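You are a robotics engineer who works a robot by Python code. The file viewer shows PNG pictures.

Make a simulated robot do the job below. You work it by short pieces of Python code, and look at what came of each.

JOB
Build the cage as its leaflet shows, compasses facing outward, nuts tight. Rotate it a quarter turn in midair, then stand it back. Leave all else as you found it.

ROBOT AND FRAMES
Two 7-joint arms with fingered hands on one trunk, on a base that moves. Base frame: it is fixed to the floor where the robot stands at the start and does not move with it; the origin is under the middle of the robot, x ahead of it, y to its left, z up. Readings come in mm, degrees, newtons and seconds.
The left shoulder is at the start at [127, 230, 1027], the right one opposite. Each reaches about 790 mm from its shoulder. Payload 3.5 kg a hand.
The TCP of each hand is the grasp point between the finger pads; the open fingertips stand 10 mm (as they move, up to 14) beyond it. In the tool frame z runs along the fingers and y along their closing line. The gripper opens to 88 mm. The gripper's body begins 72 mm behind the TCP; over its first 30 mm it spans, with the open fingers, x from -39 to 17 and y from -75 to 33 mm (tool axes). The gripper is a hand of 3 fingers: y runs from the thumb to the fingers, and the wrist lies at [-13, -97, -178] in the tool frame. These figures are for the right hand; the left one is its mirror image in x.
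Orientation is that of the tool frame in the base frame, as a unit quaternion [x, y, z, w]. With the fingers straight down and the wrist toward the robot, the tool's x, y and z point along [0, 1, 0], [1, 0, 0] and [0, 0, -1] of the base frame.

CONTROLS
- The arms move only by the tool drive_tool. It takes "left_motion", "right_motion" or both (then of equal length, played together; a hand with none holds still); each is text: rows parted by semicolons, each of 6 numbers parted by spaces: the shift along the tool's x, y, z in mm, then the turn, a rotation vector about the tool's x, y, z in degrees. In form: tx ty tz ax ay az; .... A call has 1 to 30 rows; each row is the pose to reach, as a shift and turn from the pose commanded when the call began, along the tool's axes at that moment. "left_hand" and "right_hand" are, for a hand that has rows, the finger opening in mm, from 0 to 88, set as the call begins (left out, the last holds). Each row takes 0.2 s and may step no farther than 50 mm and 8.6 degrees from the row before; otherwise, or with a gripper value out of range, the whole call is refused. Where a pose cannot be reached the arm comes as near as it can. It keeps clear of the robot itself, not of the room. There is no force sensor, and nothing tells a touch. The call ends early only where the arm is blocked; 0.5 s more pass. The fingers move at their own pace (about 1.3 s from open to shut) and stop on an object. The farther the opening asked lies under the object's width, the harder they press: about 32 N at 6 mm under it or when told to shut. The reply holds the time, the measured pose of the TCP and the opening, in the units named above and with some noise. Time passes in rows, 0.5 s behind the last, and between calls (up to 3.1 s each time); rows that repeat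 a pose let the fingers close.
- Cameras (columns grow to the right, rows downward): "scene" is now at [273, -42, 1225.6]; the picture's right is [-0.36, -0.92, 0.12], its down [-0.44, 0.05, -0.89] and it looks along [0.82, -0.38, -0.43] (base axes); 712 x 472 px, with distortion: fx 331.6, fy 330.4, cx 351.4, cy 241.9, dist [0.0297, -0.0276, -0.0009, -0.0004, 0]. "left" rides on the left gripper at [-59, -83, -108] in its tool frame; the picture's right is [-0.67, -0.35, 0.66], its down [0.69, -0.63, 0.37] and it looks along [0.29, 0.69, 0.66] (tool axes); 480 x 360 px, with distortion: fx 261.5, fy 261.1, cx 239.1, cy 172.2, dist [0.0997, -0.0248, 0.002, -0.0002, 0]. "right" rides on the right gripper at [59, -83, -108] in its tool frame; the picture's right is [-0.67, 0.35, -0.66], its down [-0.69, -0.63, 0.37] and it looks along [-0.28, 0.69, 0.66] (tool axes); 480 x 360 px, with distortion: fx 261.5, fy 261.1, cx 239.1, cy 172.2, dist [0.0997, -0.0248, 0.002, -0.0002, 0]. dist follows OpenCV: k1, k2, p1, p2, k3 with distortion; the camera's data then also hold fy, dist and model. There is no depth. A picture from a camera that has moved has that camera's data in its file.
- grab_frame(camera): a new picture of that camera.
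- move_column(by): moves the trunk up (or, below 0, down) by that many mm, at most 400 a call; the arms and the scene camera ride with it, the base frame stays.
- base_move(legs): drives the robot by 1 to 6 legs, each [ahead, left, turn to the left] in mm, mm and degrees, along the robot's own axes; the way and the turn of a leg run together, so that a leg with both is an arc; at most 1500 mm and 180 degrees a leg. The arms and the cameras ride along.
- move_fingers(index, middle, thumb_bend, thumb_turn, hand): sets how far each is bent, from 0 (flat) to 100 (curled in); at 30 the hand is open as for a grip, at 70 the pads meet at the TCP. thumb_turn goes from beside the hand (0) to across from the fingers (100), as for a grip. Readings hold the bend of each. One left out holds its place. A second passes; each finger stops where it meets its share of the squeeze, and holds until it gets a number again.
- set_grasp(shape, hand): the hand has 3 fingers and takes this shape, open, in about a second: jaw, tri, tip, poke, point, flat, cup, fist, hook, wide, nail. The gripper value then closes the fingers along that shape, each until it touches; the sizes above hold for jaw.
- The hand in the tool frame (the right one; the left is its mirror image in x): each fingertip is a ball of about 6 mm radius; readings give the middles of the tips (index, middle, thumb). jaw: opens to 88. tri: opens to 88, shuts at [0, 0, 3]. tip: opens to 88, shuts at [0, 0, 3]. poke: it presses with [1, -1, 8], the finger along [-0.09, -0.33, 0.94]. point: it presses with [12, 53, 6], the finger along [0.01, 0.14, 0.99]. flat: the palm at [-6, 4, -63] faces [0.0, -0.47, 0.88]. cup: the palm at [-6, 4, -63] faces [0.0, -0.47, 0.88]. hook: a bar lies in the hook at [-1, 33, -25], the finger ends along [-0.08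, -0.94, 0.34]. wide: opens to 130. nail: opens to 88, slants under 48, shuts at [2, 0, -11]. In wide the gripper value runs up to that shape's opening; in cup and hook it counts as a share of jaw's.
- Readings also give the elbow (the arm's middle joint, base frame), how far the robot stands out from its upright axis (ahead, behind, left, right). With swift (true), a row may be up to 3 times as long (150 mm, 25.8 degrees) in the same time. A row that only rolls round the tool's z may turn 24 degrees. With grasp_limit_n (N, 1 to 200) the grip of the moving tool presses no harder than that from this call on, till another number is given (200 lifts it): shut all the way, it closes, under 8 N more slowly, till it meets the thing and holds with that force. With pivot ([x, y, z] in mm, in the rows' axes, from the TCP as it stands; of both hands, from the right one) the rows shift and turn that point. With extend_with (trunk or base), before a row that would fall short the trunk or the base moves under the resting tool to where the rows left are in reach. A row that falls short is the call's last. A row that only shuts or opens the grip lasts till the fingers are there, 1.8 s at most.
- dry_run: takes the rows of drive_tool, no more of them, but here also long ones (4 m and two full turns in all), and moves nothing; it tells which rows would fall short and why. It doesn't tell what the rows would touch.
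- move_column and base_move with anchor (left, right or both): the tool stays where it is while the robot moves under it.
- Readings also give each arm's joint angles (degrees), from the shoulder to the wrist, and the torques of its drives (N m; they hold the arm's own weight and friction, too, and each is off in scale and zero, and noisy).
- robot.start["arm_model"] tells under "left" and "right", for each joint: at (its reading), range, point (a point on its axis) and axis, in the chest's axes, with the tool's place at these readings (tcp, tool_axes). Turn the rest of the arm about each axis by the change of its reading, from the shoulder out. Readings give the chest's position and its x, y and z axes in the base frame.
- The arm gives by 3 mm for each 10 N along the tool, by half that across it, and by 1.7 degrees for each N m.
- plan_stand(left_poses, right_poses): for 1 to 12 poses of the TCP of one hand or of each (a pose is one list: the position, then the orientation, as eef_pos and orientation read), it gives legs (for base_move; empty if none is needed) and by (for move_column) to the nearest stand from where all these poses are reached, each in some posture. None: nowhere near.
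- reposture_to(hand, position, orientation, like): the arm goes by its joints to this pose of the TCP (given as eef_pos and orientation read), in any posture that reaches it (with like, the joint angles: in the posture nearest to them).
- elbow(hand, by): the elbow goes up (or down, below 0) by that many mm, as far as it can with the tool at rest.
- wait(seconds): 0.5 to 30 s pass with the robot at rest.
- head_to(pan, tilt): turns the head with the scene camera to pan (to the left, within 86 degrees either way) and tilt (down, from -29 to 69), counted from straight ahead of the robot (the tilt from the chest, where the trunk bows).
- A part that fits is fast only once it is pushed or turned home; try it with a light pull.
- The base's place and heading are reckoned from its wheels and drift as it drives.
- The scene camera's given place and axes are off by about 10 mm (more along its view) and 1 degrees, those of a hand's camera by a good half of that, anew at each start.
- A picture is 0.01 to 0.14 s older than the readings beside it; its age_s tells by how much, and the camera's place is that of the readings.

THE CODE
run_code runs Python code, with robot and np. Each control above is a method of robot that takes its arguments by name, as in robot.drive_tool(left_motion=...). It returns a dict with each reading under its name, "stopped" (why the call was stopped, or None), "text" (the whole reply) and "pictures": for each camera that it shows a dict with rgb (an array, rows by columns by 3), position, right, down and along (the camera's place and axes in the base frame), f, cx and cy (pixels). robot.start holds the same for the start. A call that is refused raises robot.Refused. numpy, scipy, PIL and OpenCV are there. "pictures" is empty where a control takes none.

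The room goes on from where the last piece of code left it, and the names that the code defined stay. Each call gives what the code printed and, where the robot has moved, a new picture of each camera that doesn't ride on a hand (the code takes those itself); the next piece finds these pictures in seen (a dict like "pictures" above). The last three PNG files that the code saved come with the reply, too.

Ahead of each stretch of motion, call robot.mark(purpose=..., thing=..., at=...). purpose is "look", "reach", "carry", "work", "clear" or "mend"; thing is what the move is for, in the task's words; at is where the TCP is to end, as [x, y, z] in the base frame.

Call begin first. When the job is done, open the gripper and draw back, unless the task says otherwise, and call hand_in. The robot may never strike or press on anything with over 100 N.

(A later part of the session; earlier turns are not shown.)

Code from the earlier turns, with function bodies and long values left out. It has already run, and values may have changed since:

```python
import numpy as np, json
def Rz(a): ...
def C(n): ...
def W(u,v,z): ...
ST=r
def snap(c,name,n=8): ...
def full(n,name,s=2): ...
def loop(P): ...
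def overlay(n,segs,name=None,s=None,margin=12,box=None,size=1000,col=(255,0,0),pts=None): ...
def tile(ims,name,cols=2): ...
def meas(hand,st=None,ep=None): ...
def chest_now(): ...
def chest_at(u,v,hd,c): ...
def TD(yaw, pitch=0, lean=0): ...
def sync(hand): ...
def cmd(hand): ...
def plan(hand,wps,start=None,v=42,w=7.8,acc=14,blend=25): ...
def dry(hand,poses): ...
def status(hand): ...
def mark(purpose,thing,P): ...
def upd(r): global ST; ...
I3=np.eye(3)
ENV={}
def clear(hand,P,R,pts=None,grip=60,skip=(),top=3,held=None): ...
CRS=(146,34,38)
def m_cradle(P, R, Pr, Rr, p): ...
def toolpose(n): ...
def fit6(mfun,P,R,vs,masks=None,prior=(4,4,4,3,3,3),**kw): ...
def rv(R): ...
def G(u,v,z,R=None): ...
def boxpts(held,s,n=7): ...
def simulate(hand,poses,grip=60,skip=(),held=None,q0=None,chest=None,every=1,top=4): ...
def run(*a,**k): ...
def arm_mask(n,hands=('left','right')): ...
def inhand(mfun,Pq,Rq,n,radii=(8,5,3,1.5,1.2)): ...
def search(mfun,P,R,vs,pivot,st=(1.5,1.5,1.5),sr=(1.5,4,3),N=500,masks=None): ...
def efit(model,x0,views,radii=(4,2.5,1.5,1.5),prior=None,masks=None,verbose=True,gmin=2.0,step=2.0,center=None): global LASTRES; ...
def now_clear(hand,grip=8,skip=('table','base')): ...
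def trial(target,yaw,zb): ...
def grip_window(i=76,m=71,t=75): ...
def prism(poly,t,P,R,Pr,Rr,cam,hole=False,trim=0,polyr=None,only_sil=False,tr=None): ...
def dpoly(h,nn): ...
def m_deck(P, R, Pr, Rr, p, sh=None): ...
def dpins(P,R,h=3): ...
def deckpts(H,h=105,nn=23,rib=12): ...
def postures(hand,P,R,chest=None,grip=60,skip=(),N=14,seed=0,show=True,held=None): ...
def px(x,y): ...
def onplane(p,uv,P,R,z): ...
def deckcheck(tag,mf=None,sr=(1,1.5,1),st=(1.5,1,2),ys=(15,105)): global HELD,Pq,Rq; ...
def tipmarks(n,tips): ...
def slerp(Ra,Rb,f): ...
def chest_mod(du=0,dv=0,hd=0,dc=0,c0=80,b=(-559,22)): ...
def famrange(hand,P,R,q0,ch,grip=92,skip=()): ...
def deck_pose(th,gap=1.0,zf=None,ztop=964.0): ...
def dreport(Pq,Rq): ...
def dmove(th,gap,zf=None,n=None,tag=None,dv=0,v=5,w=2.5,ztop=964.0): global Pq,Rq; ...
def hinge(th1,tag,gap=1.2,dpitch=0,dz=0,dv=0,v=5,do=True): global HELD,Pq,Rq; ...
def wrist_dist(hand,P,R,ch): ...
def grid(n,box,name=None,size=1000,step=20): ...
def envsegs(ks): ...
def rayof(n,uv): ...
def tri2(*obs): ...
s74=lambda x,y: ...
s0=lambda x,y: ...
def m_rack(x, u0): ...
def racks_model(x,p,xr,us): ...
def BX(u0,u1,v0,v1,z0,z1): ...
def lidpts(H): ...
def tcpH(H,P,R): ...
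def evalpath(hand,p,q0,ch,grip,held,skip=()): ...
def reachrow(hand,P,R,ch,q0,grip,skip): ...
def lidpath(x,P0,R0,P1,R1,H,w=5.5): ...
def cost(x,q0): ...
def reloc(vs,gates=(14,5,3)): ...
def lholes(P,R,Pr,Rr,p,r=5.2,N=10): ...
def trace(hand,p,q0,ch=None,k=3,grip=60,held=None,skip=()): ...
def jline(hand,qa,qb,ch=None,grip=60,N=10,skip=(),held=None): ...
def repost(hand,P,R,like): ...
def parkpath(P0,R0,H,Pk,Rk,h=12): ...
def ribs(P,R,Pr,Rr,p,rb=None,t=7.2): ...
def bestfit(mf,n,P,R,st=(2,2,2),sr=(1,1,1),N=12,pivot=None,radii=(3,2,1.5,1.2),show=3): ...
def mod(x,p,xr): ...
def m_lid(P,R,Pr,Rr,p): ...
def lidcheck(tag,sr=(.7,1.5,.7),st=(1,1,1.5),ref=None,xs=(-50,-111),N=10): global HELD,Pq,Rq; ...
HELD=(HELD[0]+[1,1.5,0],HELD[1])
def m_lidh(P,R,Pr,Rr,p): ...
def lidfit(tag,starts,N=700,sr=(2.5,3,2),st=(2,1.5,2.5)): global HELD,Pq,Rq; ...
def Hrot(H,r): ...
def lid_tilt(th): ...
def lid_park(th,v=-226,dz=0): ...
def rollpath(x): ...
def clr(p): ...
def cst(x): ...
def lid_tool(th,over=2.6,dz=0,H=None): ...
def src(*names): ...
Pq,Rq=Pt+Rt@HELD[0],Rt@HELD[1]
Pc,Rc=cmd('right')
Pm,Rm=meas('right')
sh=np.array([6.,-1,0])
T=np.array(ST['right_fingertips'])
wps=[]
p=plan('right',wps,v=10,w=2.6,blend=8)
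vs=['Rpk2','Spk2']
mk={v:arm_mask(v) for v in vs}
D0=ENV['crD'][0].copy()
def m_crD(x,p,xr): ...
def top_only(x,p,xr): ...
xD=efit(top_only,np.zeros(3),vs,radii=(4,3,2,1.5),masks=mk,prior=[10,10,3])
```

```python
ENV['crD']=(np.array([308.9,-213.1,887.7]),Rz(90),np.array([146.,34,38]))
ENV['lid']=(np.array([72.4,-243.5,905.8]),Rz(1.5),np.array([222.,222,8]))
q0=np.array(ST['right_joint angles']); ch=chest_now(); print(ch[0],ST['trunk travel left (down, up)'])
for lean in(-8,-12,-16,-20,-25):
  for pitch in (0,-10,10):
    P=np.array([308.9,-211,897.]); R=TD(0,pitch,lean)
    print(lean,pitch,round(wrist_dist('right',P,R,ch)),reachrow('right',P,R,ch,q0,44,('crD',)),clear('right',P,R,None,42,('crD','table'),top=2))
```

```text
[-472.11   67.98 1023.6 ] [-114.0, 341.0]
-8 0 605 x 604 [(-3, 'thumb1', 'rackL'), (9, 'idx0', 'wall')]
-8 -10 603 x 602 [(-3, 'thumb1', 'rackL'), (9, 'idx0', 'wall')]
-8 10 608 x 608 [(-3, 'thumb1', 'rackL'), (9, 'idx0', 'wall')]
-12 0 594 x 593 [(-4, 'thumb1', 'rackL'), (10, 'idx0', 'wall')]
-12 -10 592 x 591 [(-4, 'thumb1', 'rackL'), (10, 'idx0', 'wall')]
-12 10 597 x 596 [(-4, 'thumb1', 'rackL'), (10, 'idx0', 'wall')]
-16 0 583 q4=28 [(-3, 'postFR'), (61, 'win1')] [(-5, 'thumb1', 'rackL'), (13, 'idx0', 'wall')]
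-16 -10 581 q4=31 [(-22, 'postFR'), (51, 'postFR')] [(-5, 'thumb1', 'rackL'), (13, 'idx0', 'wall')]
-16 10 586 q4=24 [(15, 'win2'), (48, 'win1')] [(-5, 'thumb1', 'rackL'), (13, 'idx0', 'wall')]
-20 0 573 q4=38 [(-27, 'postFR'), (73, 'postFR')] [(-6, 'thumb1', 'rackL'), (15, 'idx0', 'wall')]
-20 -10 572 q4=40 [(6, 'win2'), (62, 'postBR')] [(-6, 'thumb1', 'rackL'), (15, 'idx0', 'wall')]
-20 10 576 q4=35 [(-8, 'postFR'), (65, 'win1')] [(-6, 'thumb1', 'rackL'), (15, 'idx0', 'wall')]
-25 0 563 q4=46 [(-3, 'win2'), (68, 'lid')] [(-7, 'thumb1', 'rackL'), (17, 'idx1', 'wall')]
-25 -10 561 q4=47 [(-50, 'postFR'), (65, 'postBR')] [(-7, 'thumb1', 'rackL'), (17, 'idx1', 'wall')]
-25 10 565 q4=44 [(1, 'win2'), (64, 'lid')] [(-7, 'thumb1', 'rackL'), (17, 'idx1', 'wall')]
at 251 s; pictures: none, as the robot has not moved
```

```python
P0,R0=cmd('right'); RDD=TD(0,0,-16); gD=np.array([310,-211.,897.5])
p=plan('right',[(P0+[0,0,28],R0,15),(np.array([240,-222,950.]),slerp(R0,RDD,.6)),(gD+[-5,0,35],RDD)],blend=20)
q=trace('right',p,q0,k=2,grip=44,skip=('table',)); p2=plan('right',[(gD,RDD,10)],start=p[-1]); qg=trace('right',p2,q,k=2,grip=42,skip=('table',)); dry('right',p+p2)
# placing pose
HD=(RDD.T@(ENV['crD'][0]-gD),RDD.T@Rz(90))
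for c in (15,60,100,130):
    chh=chest_at(-540,69,0,c)
    for sgn,nm in((Rz(180),'left pos, thumb right'),):
        Pp,Rp=tcpH(HD,*G(0.5,39.2,991,sgn)); print(c,nm,Pp,reachrow('right',Pp,Rp,chh,qg,34,('deck',)),clear('right',Pp,Rp,None,34,('deck',),top=3))
    Pp,Rp=tcpH(HD,*G(0.5,-40.8,991,Rz(180))); print(c,'right pos',Pp,reachrow('right',Pp,Rp,chh,qg,34,('deck',)),clear('right',Pp,Rp,None,34,('deck',),top=3))
```

```text
0 [108.  76. -89.  72. 131. -57.  26.] err 0 elb [-212. -380. 1098.] [(-2, 'mid1', 'lid'), (13, 'mid1', 'rackD')]
2 [110.  73. -89.  69. 128. -58.  28.] err 0 elb [-203. -369. 1104.] [(19, 'thumb1', 'lid'), (33, 'mid1', 'rackD')]
4 [113.  61. -92.  56. 115. -51.  32.] err 0 elb [-163. -319. 1103.] [(35, 'thumb1', 'lid'), (39, 'thumb1', 'rackD')]
6 [111.  48. -94.  37. 108. -44.  29.] err 0 elb [-130. -259. 1079.] [(22, 'thumb1', 'crD'), (22, 'thumb1', 'rackL')]
7 [110.  44. -93.  31. 108. -43.  27.] err 0 elb [-124. -243. 1071.] [(12, 'thumb1', 'crD'), (15, 'idx0', 'wall')]
0 [110.  44. -93.  31. 108. -42.  26.] err 0 elb [-123. -241. 1066.] [(5, 'thumb1', 'crD'), (11, 'thumb1', 'rackL')]
2 [108.  42. -93.  29. 108. -41.  24.] err 0 elb [-120. -236. 1055.] [(-1, 'thumb1', 'rackL'), (1, 'thumb1', 'crD')]
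3 [107.  41. -92.  27. 108. -40.  23.] err 0 elb [-119. -233. 1049.] [(-4, 'thumb1', 'rackL'), (0, 'thumb1', 'crD')]
dry right 12 every row is in reach
15 left pos, thumb right [  -1.32   42.65 1002.03] q4=91 [(-27, 'win2'), (67, 'studBR')] [(13, 'cam', 'studFR'), (18, 'cam', 'postFR'), (24, 'thumb1', 'k2')]
15 right pos [  -1.15  -37.35 1002.03] q4=92 [(-35, 'win1'), (90, 'win1')] [(24, 'thumb1', 'k1'), (33, 'thumb1', 'wR'), (39, 'cam', 'postFR')]
60 left pos, thumb right [  -1.32   42.65 1002.03] q4=88 [(-5, 'win1'), (67, 'studBR')] [(13, 'cam', 'studFR'), (18, 'cam', 'postFR'), (24, 'thumb1', 'k2')]
60 right pos [  -1.15  -37.35 1002.03] q4=89 [(-4, 'win1'), (94, 'studBR')] [(24, 'thumb1', 'k1'), (33, 'thumb1', 'wR'), (39, 'cam', 'postFR')]
100 left pos, thumb right [  -1.32   42.65 1002.03] q4=84 [(12, 'win1'), (67, 'studBR')] [(13, 'cam', 'studFR'), (18, 'cam', 'postFR'), (24, 'thumb1', 'k2')]
100 right pos [  -1.15  -37.35 1002.03] q4=85 [(19, 'win1'), (94, 'studBR')] [(24, 'thumb1', 'k1'), (33, 'thumb1', 'wR'), (39, 'cam', 'postFR')]
130 left pos, thumb right [  -1.32   42.65 1002.03] q4=79 [(36, 'studFR'), (67, 'studBR')] [(13, 'cam', 'studFR'), (18, 'cam', 'postFR'), (24, 'thumb1', 'k2')]
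130 right pos [  -1.15  -37.35 1002.03] q4=80 [(41, 'win1'), (94, 'studBR')] [(24, 'thumb1', 'k1'), (33, 'thumb1', 'wR'), (39, 'cam', 'postFR')]
at 251 s; pictures: scene
```

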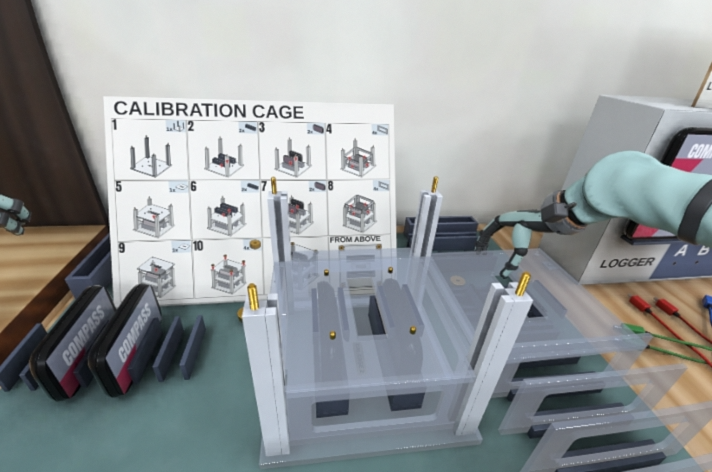

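```python
snap('left','Lc0'); full('Lc0','a.png',2)
C0=ENV['crC'][0].copy()
def top_C(x,p,xr):
    P=C0+[x[0],x[1],0]; R=Rz(x[2])
    return m_cradle(P,R,C0+[xr[0],xr[1],0],Rz(xr[2]),p)
tile([overlay(v,top_C(np.zeros(3),C(v),np.zeros(3)),size=800,margin=25) for v in ('Lc0','Spk2')],'b.png',2); status('left')
```

```text
t=250.6 left at [ 126.48  441.99 1009.8 ] meas-cmd [ 0.81 -0.43  0.94] [0.01 0.03 0.  ] grip 46.4 q [  79.   73.  -22.   66.  137. -101.  -58.] elbow [-222.  537. 1031.]
at 251 s; pictures: a.png, b.png
```

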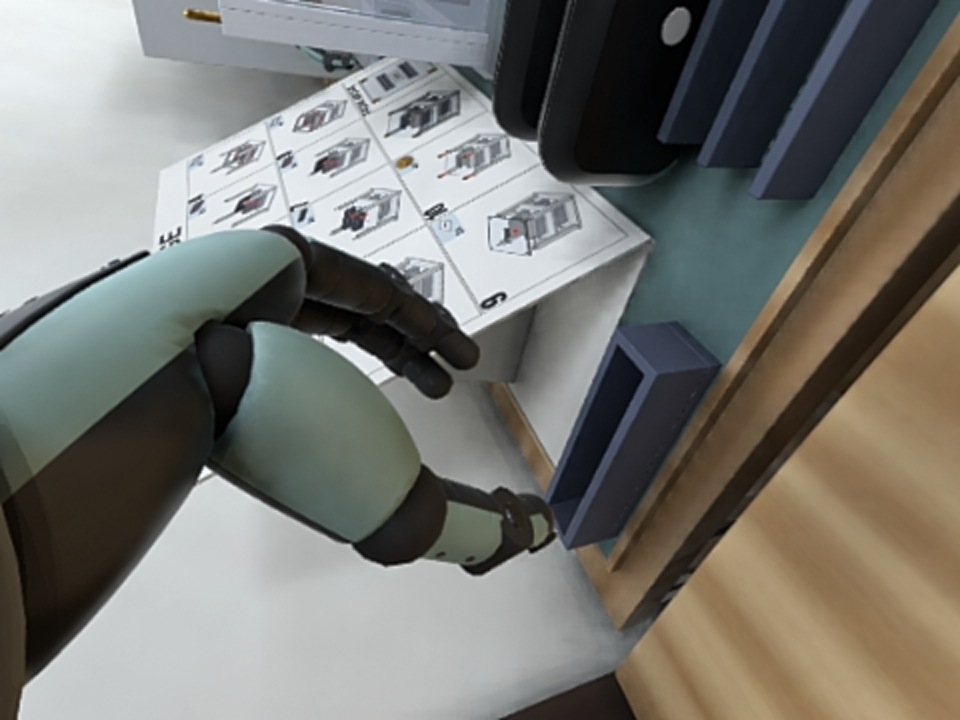

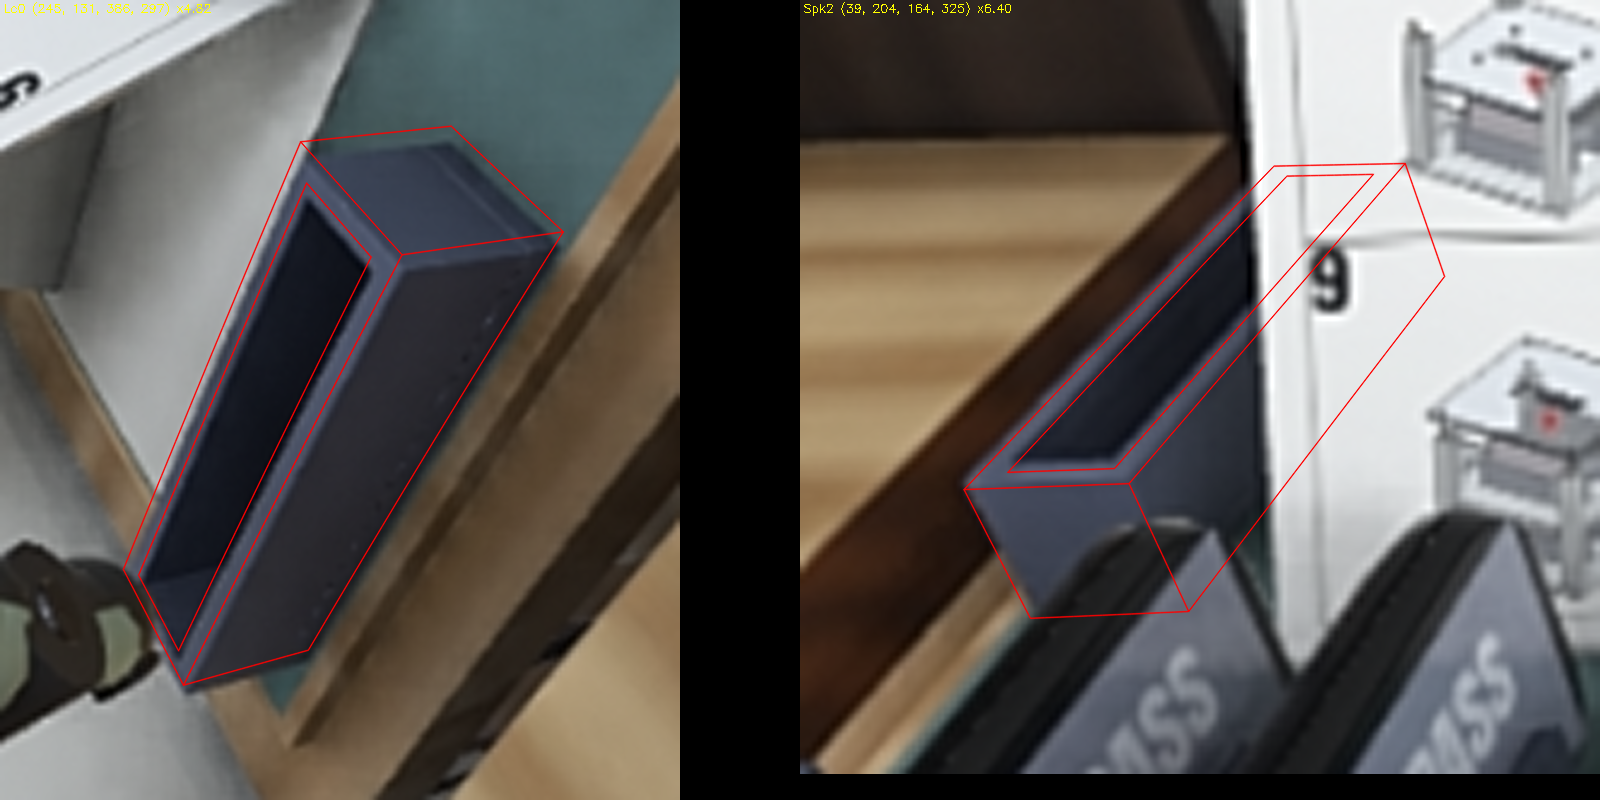

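```python
def mC(x,p,xr): return m_cradle(C0+x[:3],Rz(x[3]),C0+xr[:3],Rz(xr[3]),p)
xC=efit(mC,np.array([4.,0,0,0]),['Lc0'],radii=(4,3,2,1.5),masks={'Lc0':arm_mask('Lc0')},prior=[10,10,1.5,3])
overlay('Lc0',mC(xC,C('Lc0'),xC),'a.png',size=700); PC_=C0+xC[:3]; print(PC_)
ENV['crC']=(PC_.copy(),Rz(xC[3]),np.array([146.,34,38]))
qL=np.array(ST['left_joint angles'])
for pitch in(15,20,25,30,35,45):
  for lean in (0,8):
    P=PC_+[0,0,8]; R=TD(-90,pitch,lean)
    print(pitch,lean,round(wrist_dist('left',P,R,ch)),reachrow('left',P,R,ch,qL,44,('crC',)),clear('left',P,R,None,44,('crC','table'),top=3))
```

```text
fit [ 2.82  1.5  -0.46  0.03] +- [0.26 0.22 0.27 0.06] {'Lc0': (403, 0.13)}
[224.82 392.5  887.44]
15 0 630 x 629 [(13, 'thumb1', 'desk'), (25, 'idx1', 'leaffoot'), (28, 'idx0', 'leaflet')]
15 8 620 x 620 [(15, 'thumb1', 'desk'), (22, 'palm', 'leaflet'), (23, 'idx1', 'leaffoot')]
20 0 615 x 615 [(13, 'thumb1', 'desk'), (24, 'idx1', 'leaffoot'), (26, 'idx0', 'leaflet')]
20 8 604 x 604 [(15, 'thumb1', 'desk'), (20, 'palm', 'leaflet'), (23, 'idx1', 'leaffoot')]
25 0 601 x 601 [(13, 'thumb1', 'desk'), (24, 'idx1', 'leaffoot'), (25, 'idx0', 'leaflet')]
25 8 589 x 589 [(15, 'thumb1', 'desk'), (18, 'palm', 'leaflet'), (23, 'idx1', 'leaffoot')]
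30 0 587 q4=13 [(75, 'comp3'), (82, 'comp3')] [(13, 'thumb1', 'desk'), (24, 'idx0', 'leaflet'), (24, 'idx1', 'leaffoot')]
30 8 574 q4=34 [(34, 'comp3'), (103, 'comp3')] [(15, 'thumb1', 'desk'), (16, 'palm', 'leaflet'), (22, 'idx1', 'leaffoot')]
35 0 574 q4=34 [(27, 'comp3'), (95, 'comp3')] [(13, 'thumb1', 'desk'), (24, 'idx1', 'leaffoot'), (24, 'palm', 'leaflet')]
35 8 560 q4=45 [(22, 'comp3'), (109, 'comp3')] [(15, 'palm', 'leaflet'), (15, 'thumb1', 'desk'), (22, 'idx1', 'leaffoot')]
45 0 551 q4=51 [(0, 'comp3'), (96, 'comp3')] [(13, 'thumb1', 'desk'), (23, 'palm', 'leaflet'), (24, 'idx1', 'leaffoot')]
45 8 535 q4=59 [(57, 'desk'), (100, 'comp3')] [(13, 'palm', 'leaflet'), (15, 'thumb1', 'desk'), (22, 'idx1', 'leaffoot')]
at 251 s; pictures: a.png
```

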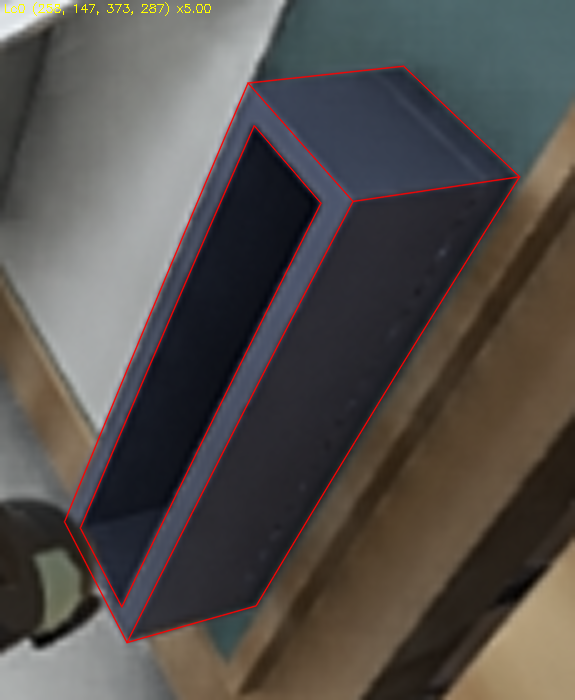

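```python
for pitch,du in((30,-8),(32,-4),(35,0),(40,0),(45,0)):
    R=TD(-90,pitch); P=PC_+[du,0,8.5]; H=(R.T@(PC_-P),R.T)
    for c in (100,130):
        chh=chest_at(-540,69,0,c); Pp,Rp=tcpH(H,*G(0.5,-40.8,991,I3))
        print(pitch,du,c,round(wrist_dist('left',P,R,ch)),reachrow('left',Pp,Rp,chh,qL,34,('deck',)),clear('left',Pp,Rp,None,34,('deck',),top=3))
```

```text
30 -8 100 580 q4=92 [(46, 'studFL'), (50, 'studFL')] [(20, 'cam', 'postFL'), (27, 'cam', 'studFL'), (29, 'idx1', 'k1')]
30 -8 130 580 q4=89 [(49, 'studFL'), (50, 'studFL')] [(20, 'cam', 'postFL'), (27, 'cam', 'studFL'), (29, 'idx1', 'k1')]
32 -4 100 578 q4=93 [(45, 'studFL'), (47, 'studFL')] [(18, 'cam', 'postFL'), (27, 'cam', 'studFL'), (29, 'idx1', 'k1')]
32 -4 130 578 q4=89 [(47, 'studFL'), (47, 'studFL')] [(18, 'cam', 'postFL'), (27, 'cam', 'studFL'), (29, 'idx1', 'k1')]
35 0 100 574 q4=94 [(43, 'studFL'), (43, 'studFL')] [(16, 'cam', 'postFL'), (26, 'cam', 'studFL'), (28, 'idx1', 'k1')]
35 0 130 574 q4=90 [(43, 'studFL'), (43, 'studFL')] [(16, 'cam', 'postFL'), (26, 'cam', 'studFL'), (28, 'idx1', 'k1')]
40 0 100 562 q4=97 [(35, 'studFL'), (35, 'studFL')] [(19, 'cam', 'postFL'), (24, 'wrist', 'studFL'), (28, 'idx1', 'k1')]
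40 0 130 562 q4=93 [(35, 'studFL'), (35, 'studFL')] [(19, 'cam', 'postFL'), (24, 'wrist', 'studFL'), (28, 'idx1', 'k1')]
45 0 100 551 q4=100 [(27, 'studFL'), (29, 'studFL')] [(19, 'wrist', 'studFL'), (22, 'cam', 'postFL'), (28, 'idx0', 'postFR')]
45 0 130 551 q4=96 [(28, 'studFL'), (29, 'studFL')] [(19, 'wrist', 'studFL'), (22, 'cam', 'postFL'), (28, 'idx0', 'postFR')]
at 251 s; pictures: none, as the robot has not moved
```

```python
mark('clear','lid',cmd('right')[0]); upd(robot.set_grasp(shape='jaw',hand='right')); print(ST['right_fingertips']); sync('right')
P0,R0=cmd('right')
pR=plan('right',[(P0+[0,0,28],R0,15),(np.array([235,-222,952.]),slerp(R0,RDD,.6)),(gD+[-6,0,38],RDD)],blend=20)
RC=TD(-90,33); gC=PC_+[-3,0,8.5]
pL=plan('left',[(gC+[-12,4,70],RC),(gC+[0,0,35],RC,15)],blend=20)
simulate('right',pR,60,skip=('table',)); simulate('left',pL,46,skip=('table',)); assert dry('right',pR) and dry('left',pL)
mark('reach','holders',pR[-1][0]); run(right=pR,left=pL,rg=42,lg=46,grasp_limit_n=200)
print(now_clear('right',42),now_clear('left',46))
snap('right','Rd1'); snap('left','Lc1'); snap('scene','Sd1')
tile([overlay('Rd1',m_cradle(*ENV['crD'][:2],*ENV['crD'][:2],C('Rd1')),box=(0,0,480,360),size=900),overlay('Lc1',m_cradle(*ENV['crC'][:2],*ENV['crC'][:2],C('Lc1')),box=(0,0,480,360),size=900)],'a.png',2)
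```

```text
[[5.4, 48.9, 2.7], [-8.8, 41.0, 3.8], [0.4, -49.2, 1.4]]
right cmd [ 151.93 -244.87  909.24] meas-cmd [-2.69  1.56  1.26] [ 0.26 -0.1  -0.03]
sim 8 rows, ik err 0.0 q [110.  44. -93.  31. 108. -44.  26.] elbow [-125. -241. 1073.] [(0, 'mid1', 'lid', 0), (9, 'idx0', 'wall', 7), (13, 'mid1', 'rackD', 0), (18, 'mid0', 'wall', 6)]
sim 7 rows, ik err 0.0 q [ 93.  50. -28.  30. 123. -96. -77.] elbow [-140.  436. 1027.] [(11, 'idx0', 'leaflet', 4), (16, 'idx1', 'crC', 6), (23, 'mid0', 'leaflet', 2), (42, 'thumb1', 'desk', 6)]
dry right 8 every row is in reach
dry left 7 every row is in reach
t=254.9 left at [221.84 391.08 931.9 ] meas-cmd [ 0.02 -1.42  0.96] [ 0.15 -0.07 -0.03] grip 45.5 q [ 92.  50. -28.  32. 123. -96. -76.] elbow [-146.  436. 1029.]
t=254.9 right at [ 304.76 -209.69  934.7 ] meas-cmd [ 0.76  1.31 -0.8 ] [0.27 0.11 0.06] grip 42.0 q [110.  46. -93.  35. 106. -43.  29.] elbow [-131. -249. 1080.]
[(14, 'thumb1', 'crD'), (17, 'mid0', 'wall'), (22, 'thumb1', 'rackL')] [(14, 'idx0', 'leaflet'), (18, 'idx1', 'crC'), (44, 'thumb1', 'desk')]
at 255 s; pictures: scene, a.png
```

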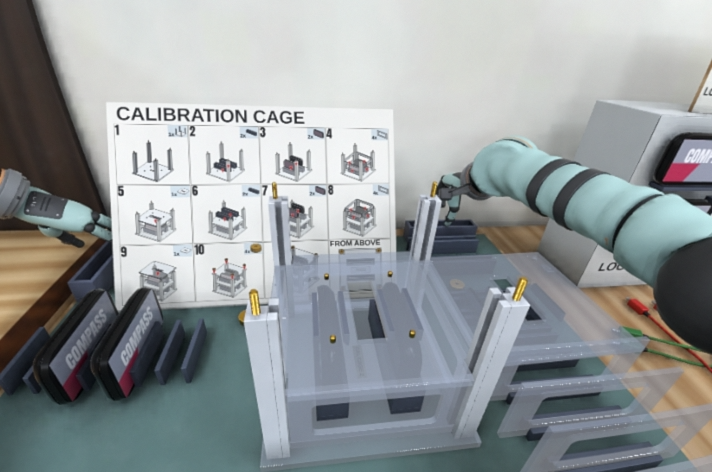

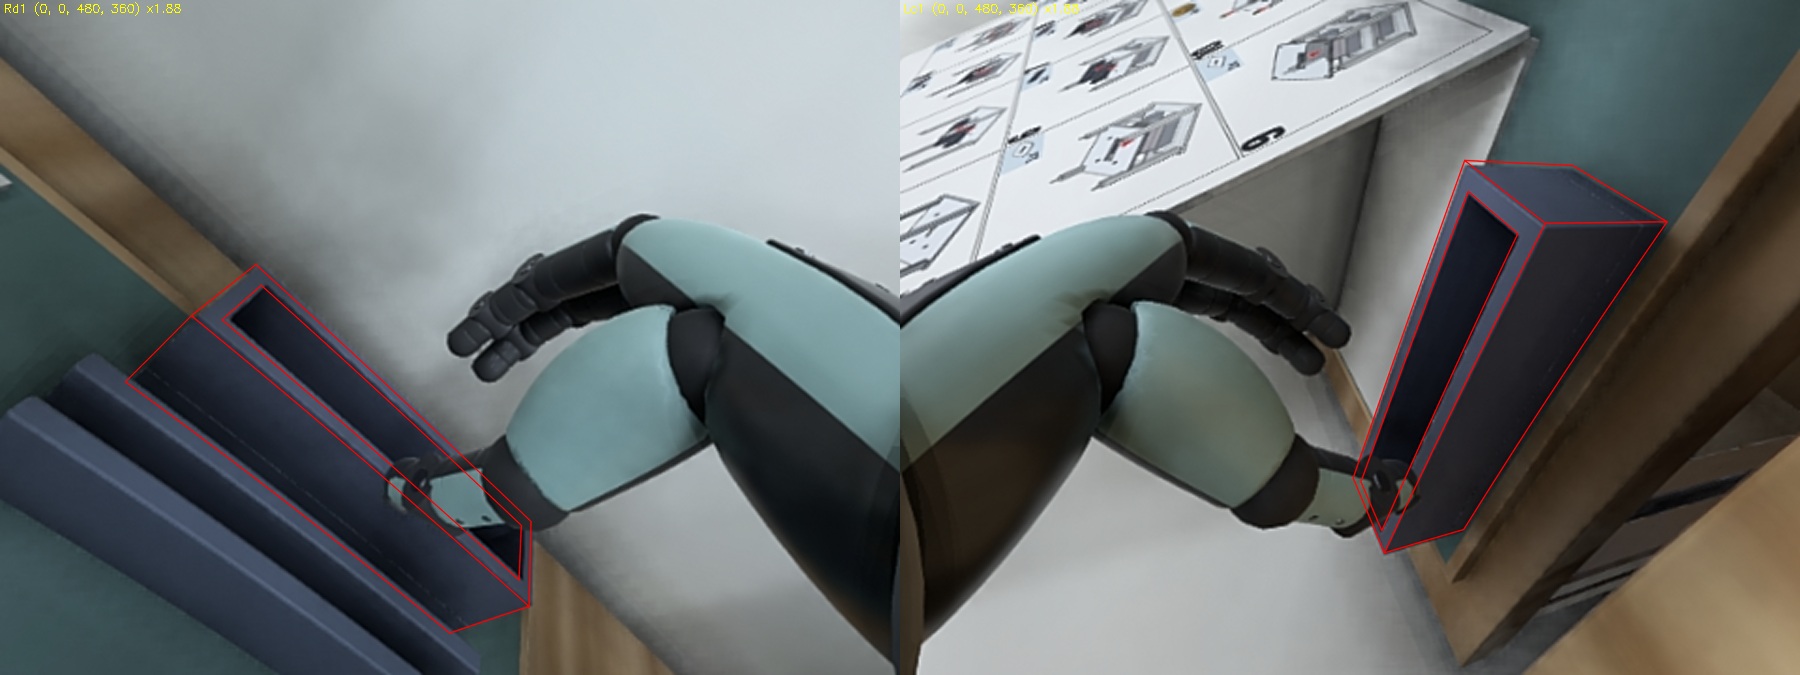

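```python
Dq,DR=fit6(m_cradle,*ENV['crD'][:2],['Rd1'],{'Rd1':arm_mask('Rd1')},radii=(3,2,1.5),prior=(3,3,2,.5,.5,1))
Cq,CRq=fit6(m_cradle,*ENV['crC'][:2],['Lc1'],{'Lc1':arm_mask('Lc1')},radii=(3,2,1.5),prior=(3,3,2,.5,.5,1))
print(Dq,Cq)
eR=toolpose('Rd1')[0]-cmd('right')[0]; eL=toolpose('Lc1')[0]-cmd('left')[0]; print(eR,eL)
gD=Dq+[1.0,2,9.8]-eR; gC=Cq+[-3,0,8.5]-eL; print(gD,gC)
pR=plan('right',[(gD+[-1.5,0,12],RDD,12),(gD,RDD,6)],blend=6); pL=plan('left',[(gC,RC,12)])
simulate('right',pR,42,skip=('table',)); simulate('left',pL,46,skip=('table',)); assert dry('right',pR) and dry('left',pL)
```

```text
fit [ 1.08 -1.04  0.55 -0.04 -0.46 -0.24] +- [0.1  0.05 0.11 0.11 0.09 0.09] {'Rd1': (447, 0.12)}
fit [ 1.02  0.16 -0.27 -0.   -0.33  0.05] +- [0.05 0.11 0.11 0.07 0.06 0.06] {'Lc1': (595, 0.12)}
[ 309.98 -214.14  888.25] [225.84 392.67 887.17]
[0.42 0.61 1.74] [ 0.75 -0.74  0.93]
[ 310.56 -212.76  896.31] [222.09 393.41 894.74]
sim 5 rows, ik err 0.0 q [106.  39. -90.  23. 109. -40.  20.] elbow [-119. -225. 1046.] [(-4, 'thumb1', 'rackL', 4), (-1, 'thumb1', 'crD', 4), (11, 'idx0', 'wall', 4), (37, 'upper', 'win1', 4)]
sim 4 rows, ik err 0.0 q [ 89.  49. -27.  31. 122. -92. -80.] elbow [-143.  437. 1008.] [(5, 'idx1', 'crC', 1), (11, 'thumb1', 'desk', 3), (18, 'idx0', 'leaflet', 0), (23, 'idx1', 'leaffoot', 3)]
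dry right 5 every row is in reach
dry left 4 every row is in reach
at 255 s; pictures: scene
```

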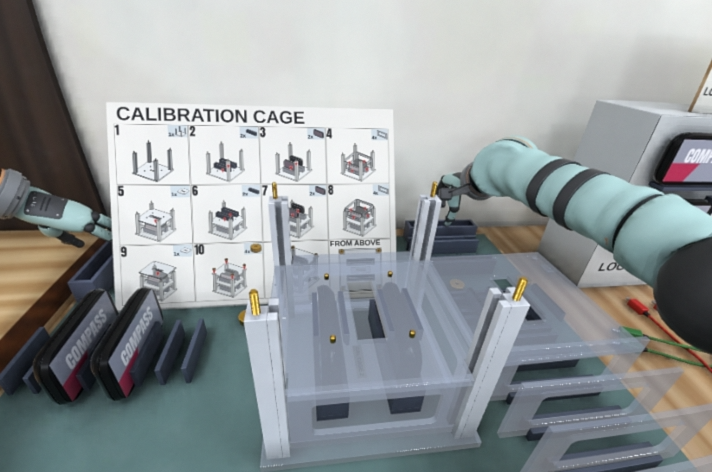

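```python
mark('reach','holders',gD); run(right=pR,left=pL); print(ST['right_fingertips'],ST['left_fingertips'])
run(right=[cmd('right')]*2,left=[cmd('left')]*2,rg=0,lg=0,grasp_limit_n=200); print(ST['right_fingertips'],ST['left_fingertips'],ST['right_bend'],ST['left_bend'])
snap('right','Rd2'); snap('left','Lc2')
Dq,DR,HD=inhand(m_cradle,Dq,DR,'Rd2',radii=(4,3,2,1.5)); print(Dq,rv(DR@Rz(-90)),HD[0],LASTRES)
Cq,CRq,HC=inhand(m_cradle,Cq,CRq,'Lc2',radii=(4,3,2,1.5)); print(Cq,rv(CRq),HC[0],LASTRES)
tile([overlay('Rd2',m_cradle(Dq,DR,Dq,DR,C('Rd2')),box=(0,0,480,360),size=900),overlay('Lc2',m_cradle(Cq,CRq,Cq,CRq,C('Lc2')),box=(0,0,480,360),size=900)],'a.png',2)
```

```text
t=257.2 left at [222.36 392.13 893.9 ] meas-cmd [ 0.27 -1.28 -0.84] [ 0.07 -0.06 -0.17] grip 45.5 q [ 87.  50. -26.  34. 121. -92. -79.] elbow [-149.  443. 1008.]
t=257.2 right at [ 309.9  -211.31  900.9 ] meas-cmd [-0.66  1.45  4.59] [0.38 0.51 0.07] grip 40.0 q [106.  42. -90.  28. 106. -41.  24.] elbow [-123. -242. 1056.]
[[5.1, 26.3, 3.1], [-8.7, 27.4, 2.5], [-0.5, -26.6, 3.3]] [[-4.7, 29.2, 2.5], [9.4, 29.1, 3.2], [0.1, -30.9, 2.3]]
t=258.8 left at [222.86 392.87 894.9 ] meas-cmd [ 0.76 -0.53  0.16] [ 0.07 -0.06 -0.17] grip 23.9 q [ 88.  50. -26.  34. 121. -93. -79.] elbow [-148.  440. 1008.]
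t=258.8 right at [ 309.69 -213.1   899.1 ] meas-cmd [-0.87 -0.34  2.79] [ 0.34  0.26 -0.34] grip 23.6 q [106.  42. -90.  28. 106. -40.  25.] elbow [-123. -243. 1055.]
[[14.7, 18.1, 2.8], [-8.8, 20.3, 2.9], [1.0, -21.3, 1.9]] [[0.5, 19.0, 3.2], [10.0, 19.1, 2.8], [-1.5, -20.8, 2.9]] [58.0, 57.0, 55.0, 100.0] [58.0, 59.0, 57.0, 100.0]
[ 306.83 -212.    890.56] [1.21 2.62 3.7 ] [ 0.75 -5.2   8.62] {'Rd2': (370, 0.46)}
[223.63 396.45 888.94] [ 0.25  0.68 -0.47] [-1.14 -2.99  6.66] {'Lc2': (314, 0.28)}
at 259 s; pictures: scene, a.png
```

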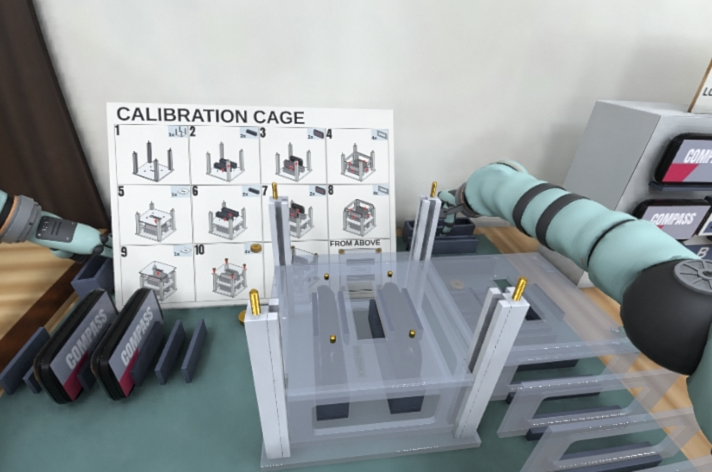

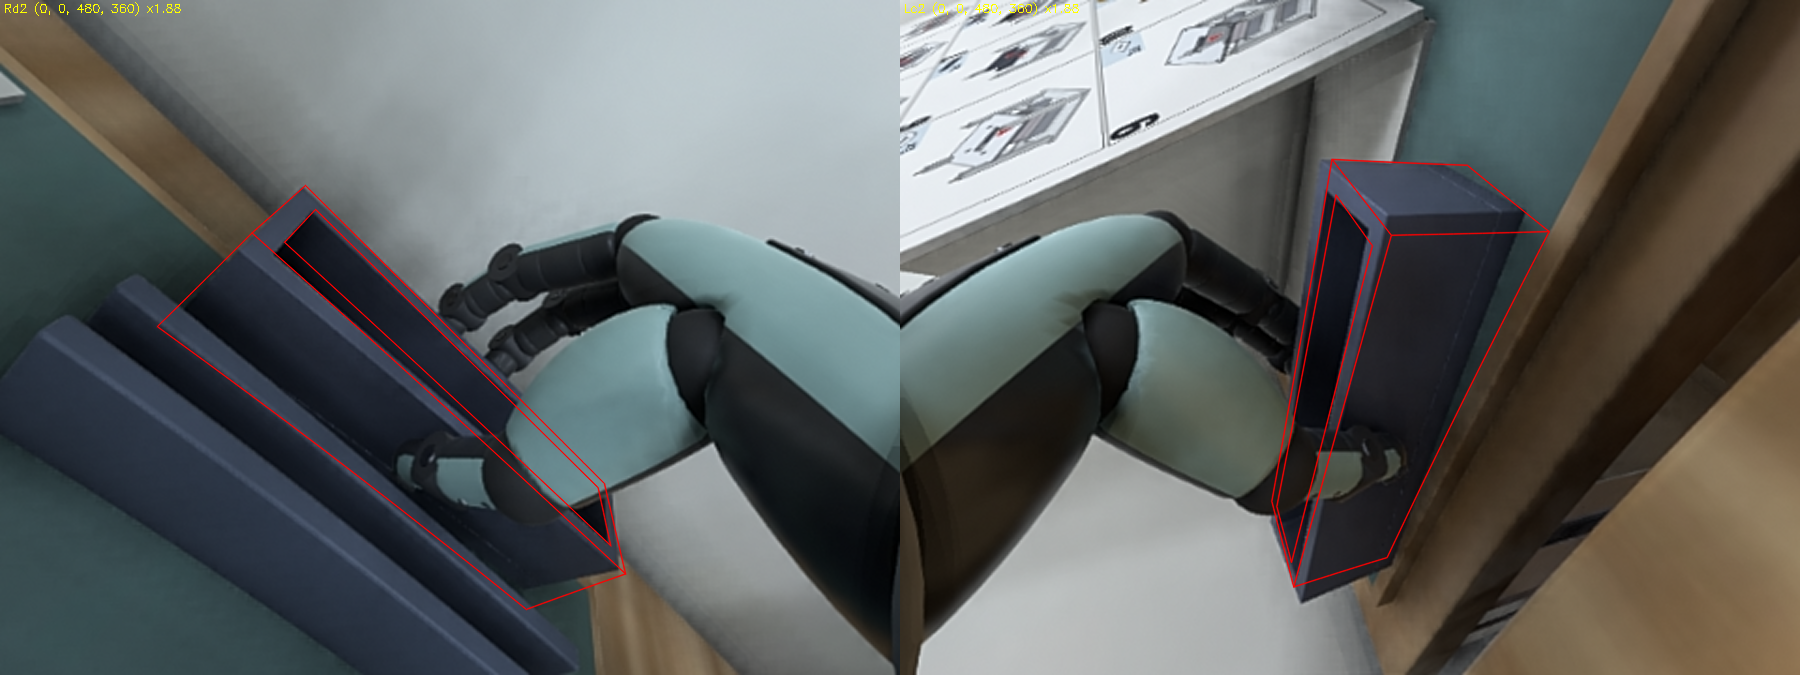

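```python
def refit(mf,n,P,R,sr=(5,5,5),st=(2,2,2),tries=3):
    Pt,Rt=toolpose(n); out=[]
    for i in range(tries):
        c=search(mf,P,R,[n],Pt,st=st,sr=sr,N=1200); a,b,H=inhand(mf,*c,n,radii=(3,2,1.5)); k,r=LASTRES[n]; out.append((k/(r+.05),a,b,H,k,r)); print('   ',k,r,a,H[0],rv(b@R.T))
    o=max(out,key=lambda t:t[0]); return o[1:4]
Dq,DR,HD=refit(m_cradle,'Rd2',np.array([310,-214.1,888.2]),Rz(90),sr=(3,7,5))
Cq,CRq,HC=refit(m_cradle,'Lc2',np.array([225.8,392.7,887.2]),I3,sr=(5,3,5))
print([np.round(HD[1].T@(np.array(t)-HD[0]),1) for t in ST['right_fingertips']],[np.round(HC[1].T@(np.array(t)-HC[0]),1) for t in ST['left_fingertips']])
tile([overlay('Rd2',m_cradle(Dq,DR,Dq,DR,C('Rd2')),box=(0,0,480,360),size=900),overlay('Lc2',m_cradle(Cq,CRq,Cq,CRq,C('Lc2')),box=(0,0,480,360),size=900)],'a.png',2)
```

```text
search [-0.83  1.56  0.66  0.07 -5.43  4.36] 0.839
    458 0.13 [ 309.78 -212.18  889.63] [ 0.58 -2.61 10.32] [ 0.43 -5.61  4.95]
search [-2.77  1.73  2.06  1.24 -4.95  6.  ] 0.848
    462 0.14 [ 309.22 -212.1   889.92] [ 0.67 -3.07  9.88] [ 0.73 -5.31  5.36]
search [-2.52  1.69  1.63  1.02 -4.01  5.67] 0.857
    517 0.15 [ 308.73 -212.01  890.18] [ 0.75 -3.47  9.5 ] [ 0.99 -5.06  5.7 ]
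search [-0.76  1.89  1.49 -4.24 -0.74  5.27] 0.901
    452 0.13 [225.38 394.14 888.52] [ 0.11 -0.69  7.97] [-4.37 -0.47  5.13]
search [-0.63  1.6   1.01 -4.43 -0.53  5.05] 0.902
    452 0.12 [225.38 394.14 888.52] [ 0.11 -0.69  7.97] [-4.37 -0.48  5.14]
search [-0.23  0.89  0.61 -3.48 -0.25  5.13] 0.902
    452 0.12 [225.38 394.13 888.52] [ 0.11 -0.69  7.97] [-4.37 -0.48  5.13]
[array([ 11.9, -21.3,  10.4]), array([-11.7, -21. ,  11.1]), array([ 2.3, 18.8,  4.1])] [array([ -4.1, -19.6,   2.7]), array([  3.6, -20.9,   8.1]), array([-2.2, 20.1,  4.9])]
at 259 s; pictures: a.png
```

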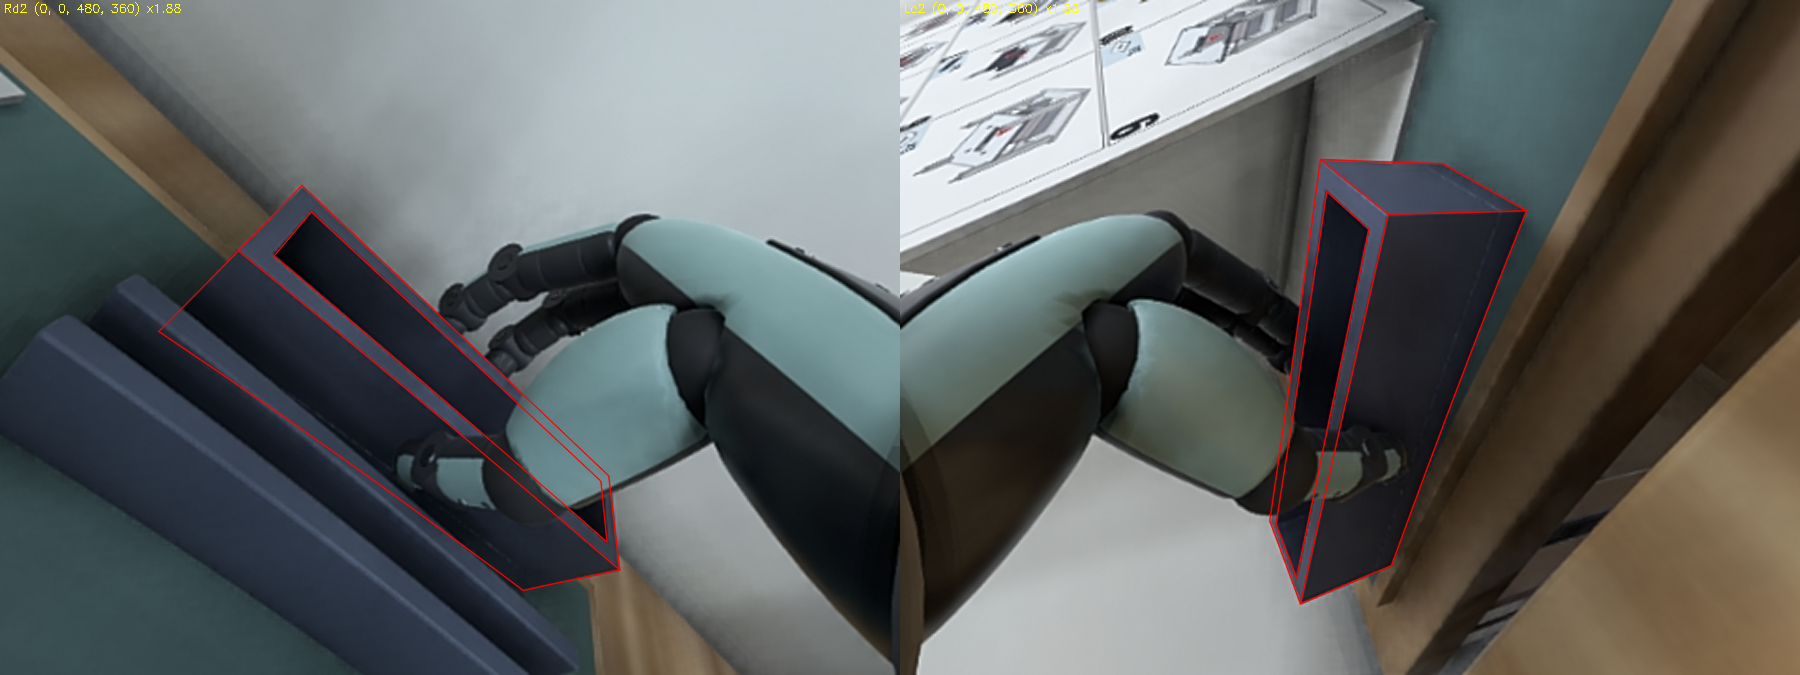

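```python
ENV.pop('crD');ENV.pop('crC')
P0,R0=cmd('right'); P1,R1=cmd('left')
pR=plan('right',[(P0+[0,0,38],R0,14),(np.array([260,-215,985.]),R0),(np.array([190,-215,1010.]),TD(12,0,-12))],blend=18)
pL=plan('left',[(P1+[-3,2,35],R1,14),(np.array([170,405,985.]),R1),(np.array([90,400,1010.]),R1)],blend=18)
qa=simulate('right',pR,34,skip=('table',),held=boxpts(HD,CRS)); qb=simulate('left',pL,34,skip=('table',),held=boxpts(HC,CRS)); assert dry('right',pR) and dry('left',pL)
chh=chest_at(-540,69,0,125)
print(wrist_dist('right',pR[-1][0]+[0,0,110],pR[-1][1],chh),wrist_dist('left',pL[-1][0]+[0,0,110],pL[-1][1],chh))
mark('carry','holders',pR[-1][0]); run(right=pR,left=pL); print(ST['right_fingertips'],ST['left_fingertips'],ST['trunk travel left (down, up)'])
```

```text
sim 9 rows, ik err 0.0 q [120.  72. -93.  74. 109. -53.  33.] elbow [-205. -354. 1141.] [(5, 'thumb1', 'rackL', 0), (9, 'held', 'rackL', 0), (15, 'idx0', 'wall', 0), (22, 'held', 'wall', 0)]
sim 9 rows, ik err 0.0 q [ 73.  75. -20.  81. 135. -96. -48.] elbow [-239.  550. 1022.] [(18, 'idx0', 'leaflet', 3), (20, 'held', 'desk', 0), (22, 'mid0', 'leaflet', 4), (22, 'thumb1', 'desk', 0)]
dry right 9 every row is in reach
dry left 9 every row is in reach
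548.1342656814223 518.6359194587767
t=261.8 left at [  89.37  400.87 1011.8 ] meas-cmd [-0.63  0.87  1.8 ] [-0.1  -0.05  0.01] grip 23.1 q [ 74.  77. -21.  82. 137. -94. -49.] elbow [-247.  552. 1027.]
t=261.8 right at [ 189.45 -214.83 1008.3 ] meas-cmd [-0.55  0.17 -1.7 ] [ 0.16  0.16 -0.1 ] grip 23.3 q [123.  73. -97.  75. 111. -52.  34.] elbow [-209. -361. 1146.]
[[6.4, 19.2, 2.7], [-8.2, 19.2, 2.9], [-1.9, -21.2, 1.7]] [[-1.0, 18.4, 3.2], [9.6, 18.3, 2.6], [3.4, -20.7, 2.1]] [-114.0, 341.0]
at 262 s; pictures: scene
```

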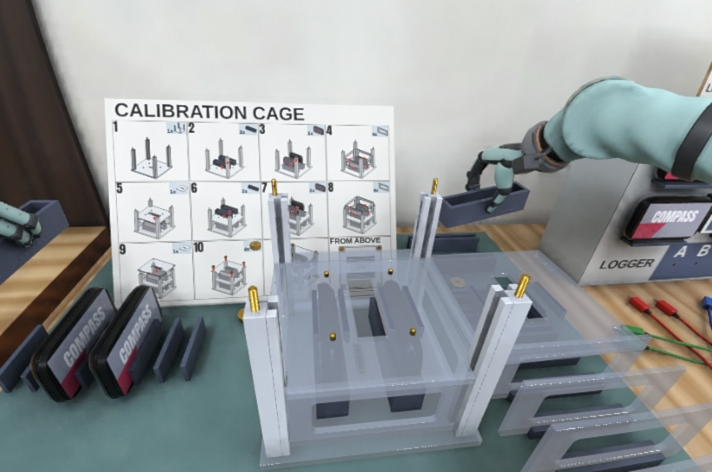

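```python
mark('carry','holders',cmd('right')[0]+[0,0,110]); upd(robot.move_column(by=110)); sync('right'); sync('left'); status('right'); status('left'); print(chest_now()[0],ST['trunk travel left (down, up)'],ST['head pan, tilt'])
snap('right','Rd3'); snap('left','Lc3'); snap('scene','Sd3')
Pt,Rt=toolpose('Rd3'); Dq,DR,HD=refit(m_cradle,'Rd3',Pt+Rt@HD[0],Rt@HD[1],sr=(5,5,5),tries=2)
Pt,Rt=toolpose('Lc3'); Cq,CRq,HC=refit(m_cradle,'Lc3',Pt+Rt@HC[0],Rt@HC[1],sr=(5,5,5),tries=2)
print([np.round(HD[1].T@(np.array(t)-HD[0]),1) for t in ST['right_fingertips']],[np.round(HC[1].T@(np.array(t)-HC[0]),1) for t in ST['left_fingertips']])
tile([overlay('Rd3',m_cradle(Dq,DR,Dq,DR,C('Rd3')),box=(0,0,480,360),size=900),overlay('Lc3',m_cradle(Cq,CRq,Cq,CRq,C('Lc3')),box=(0,0,480,360),size=900)],'a.png',2)
```

```text
right cmd [ 190.11 -214.33 1119.8 ] meas-cmd [ 1.6  -0.77 -1.5 ] [ 0.17  0.02 -0.1 ]
left cmd [  90.44  399.49 1120.44] meas-cmd [ 1.27  0.85 -1.44] [ 0.29  0.22 -0.11]
t=263.7 right at [ 191.61 -215.28 1118.3 ] meas-cmd [ 1.5  -0.96 -1.5 ] [ 0.17  0.   -0.1 ] grip 23.3 q [ 91.  56. -54.  57.  96. -69.  28.] elbow [-208. -320. 1194.]
t=263.7 left at [  91.8   400.18 1119.  ] meas-cmd [ 1.36  0.69 -1.44] [ 0.31  0.18 -0.11] grip 23.1 q [  71.   63.  -21.   68.  130. -101.  -53.] elbow [-249.  515. 1141.]
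[-521.3    68.48 1146.5 ] [-224.0, 231.0] [-8.1, 13.9]
search [ -0.19  -4.47   1.21  -0.31  -3.75 -10.15] 0.803
    512 0.13 [ 191.95 -217.97 1109.17] [-4.05 -1.24  9.98] [ -1.53  -5.97 -12.35]
search [  0.73  -3.87   1.26  -1.16  -6.39 -11.83] 0.86
    511 0.13 [ 191.96 -217.96 1109.16] [-4.05 -1.23  9.99] [ -1.55  -5.98 -12.37]
search [ 1.71 -0.26 -0.12  4.51 -0.9  -3.72] 0.952
    439 0.13 [  97.24  400.76 1112.5 ] [ 1.64 -0.85  8.19] [ 3.55 -0.92 -4.12]
search [ 1.77 -0.85 -0.26  3.55 -0.95 -4.09] 0.957
    439 0.13 [  97.24  400.76 1112.5 ] [ 1.64 -0.85  8.18] [ 3.55 -0.92 -4.12]
[array([ 12.4, -19.2,   9.2]), array([ -1.7, -19.3,   9.2]), array([ 3.3, 21.7,  6. ])] [array([ -5.3, -19.2,   2.6]), array([  5. , -19.9,   8.8]), array([-2.8, 20.9,  6.3])]
at 264 s; pictures: scene, a.png
```

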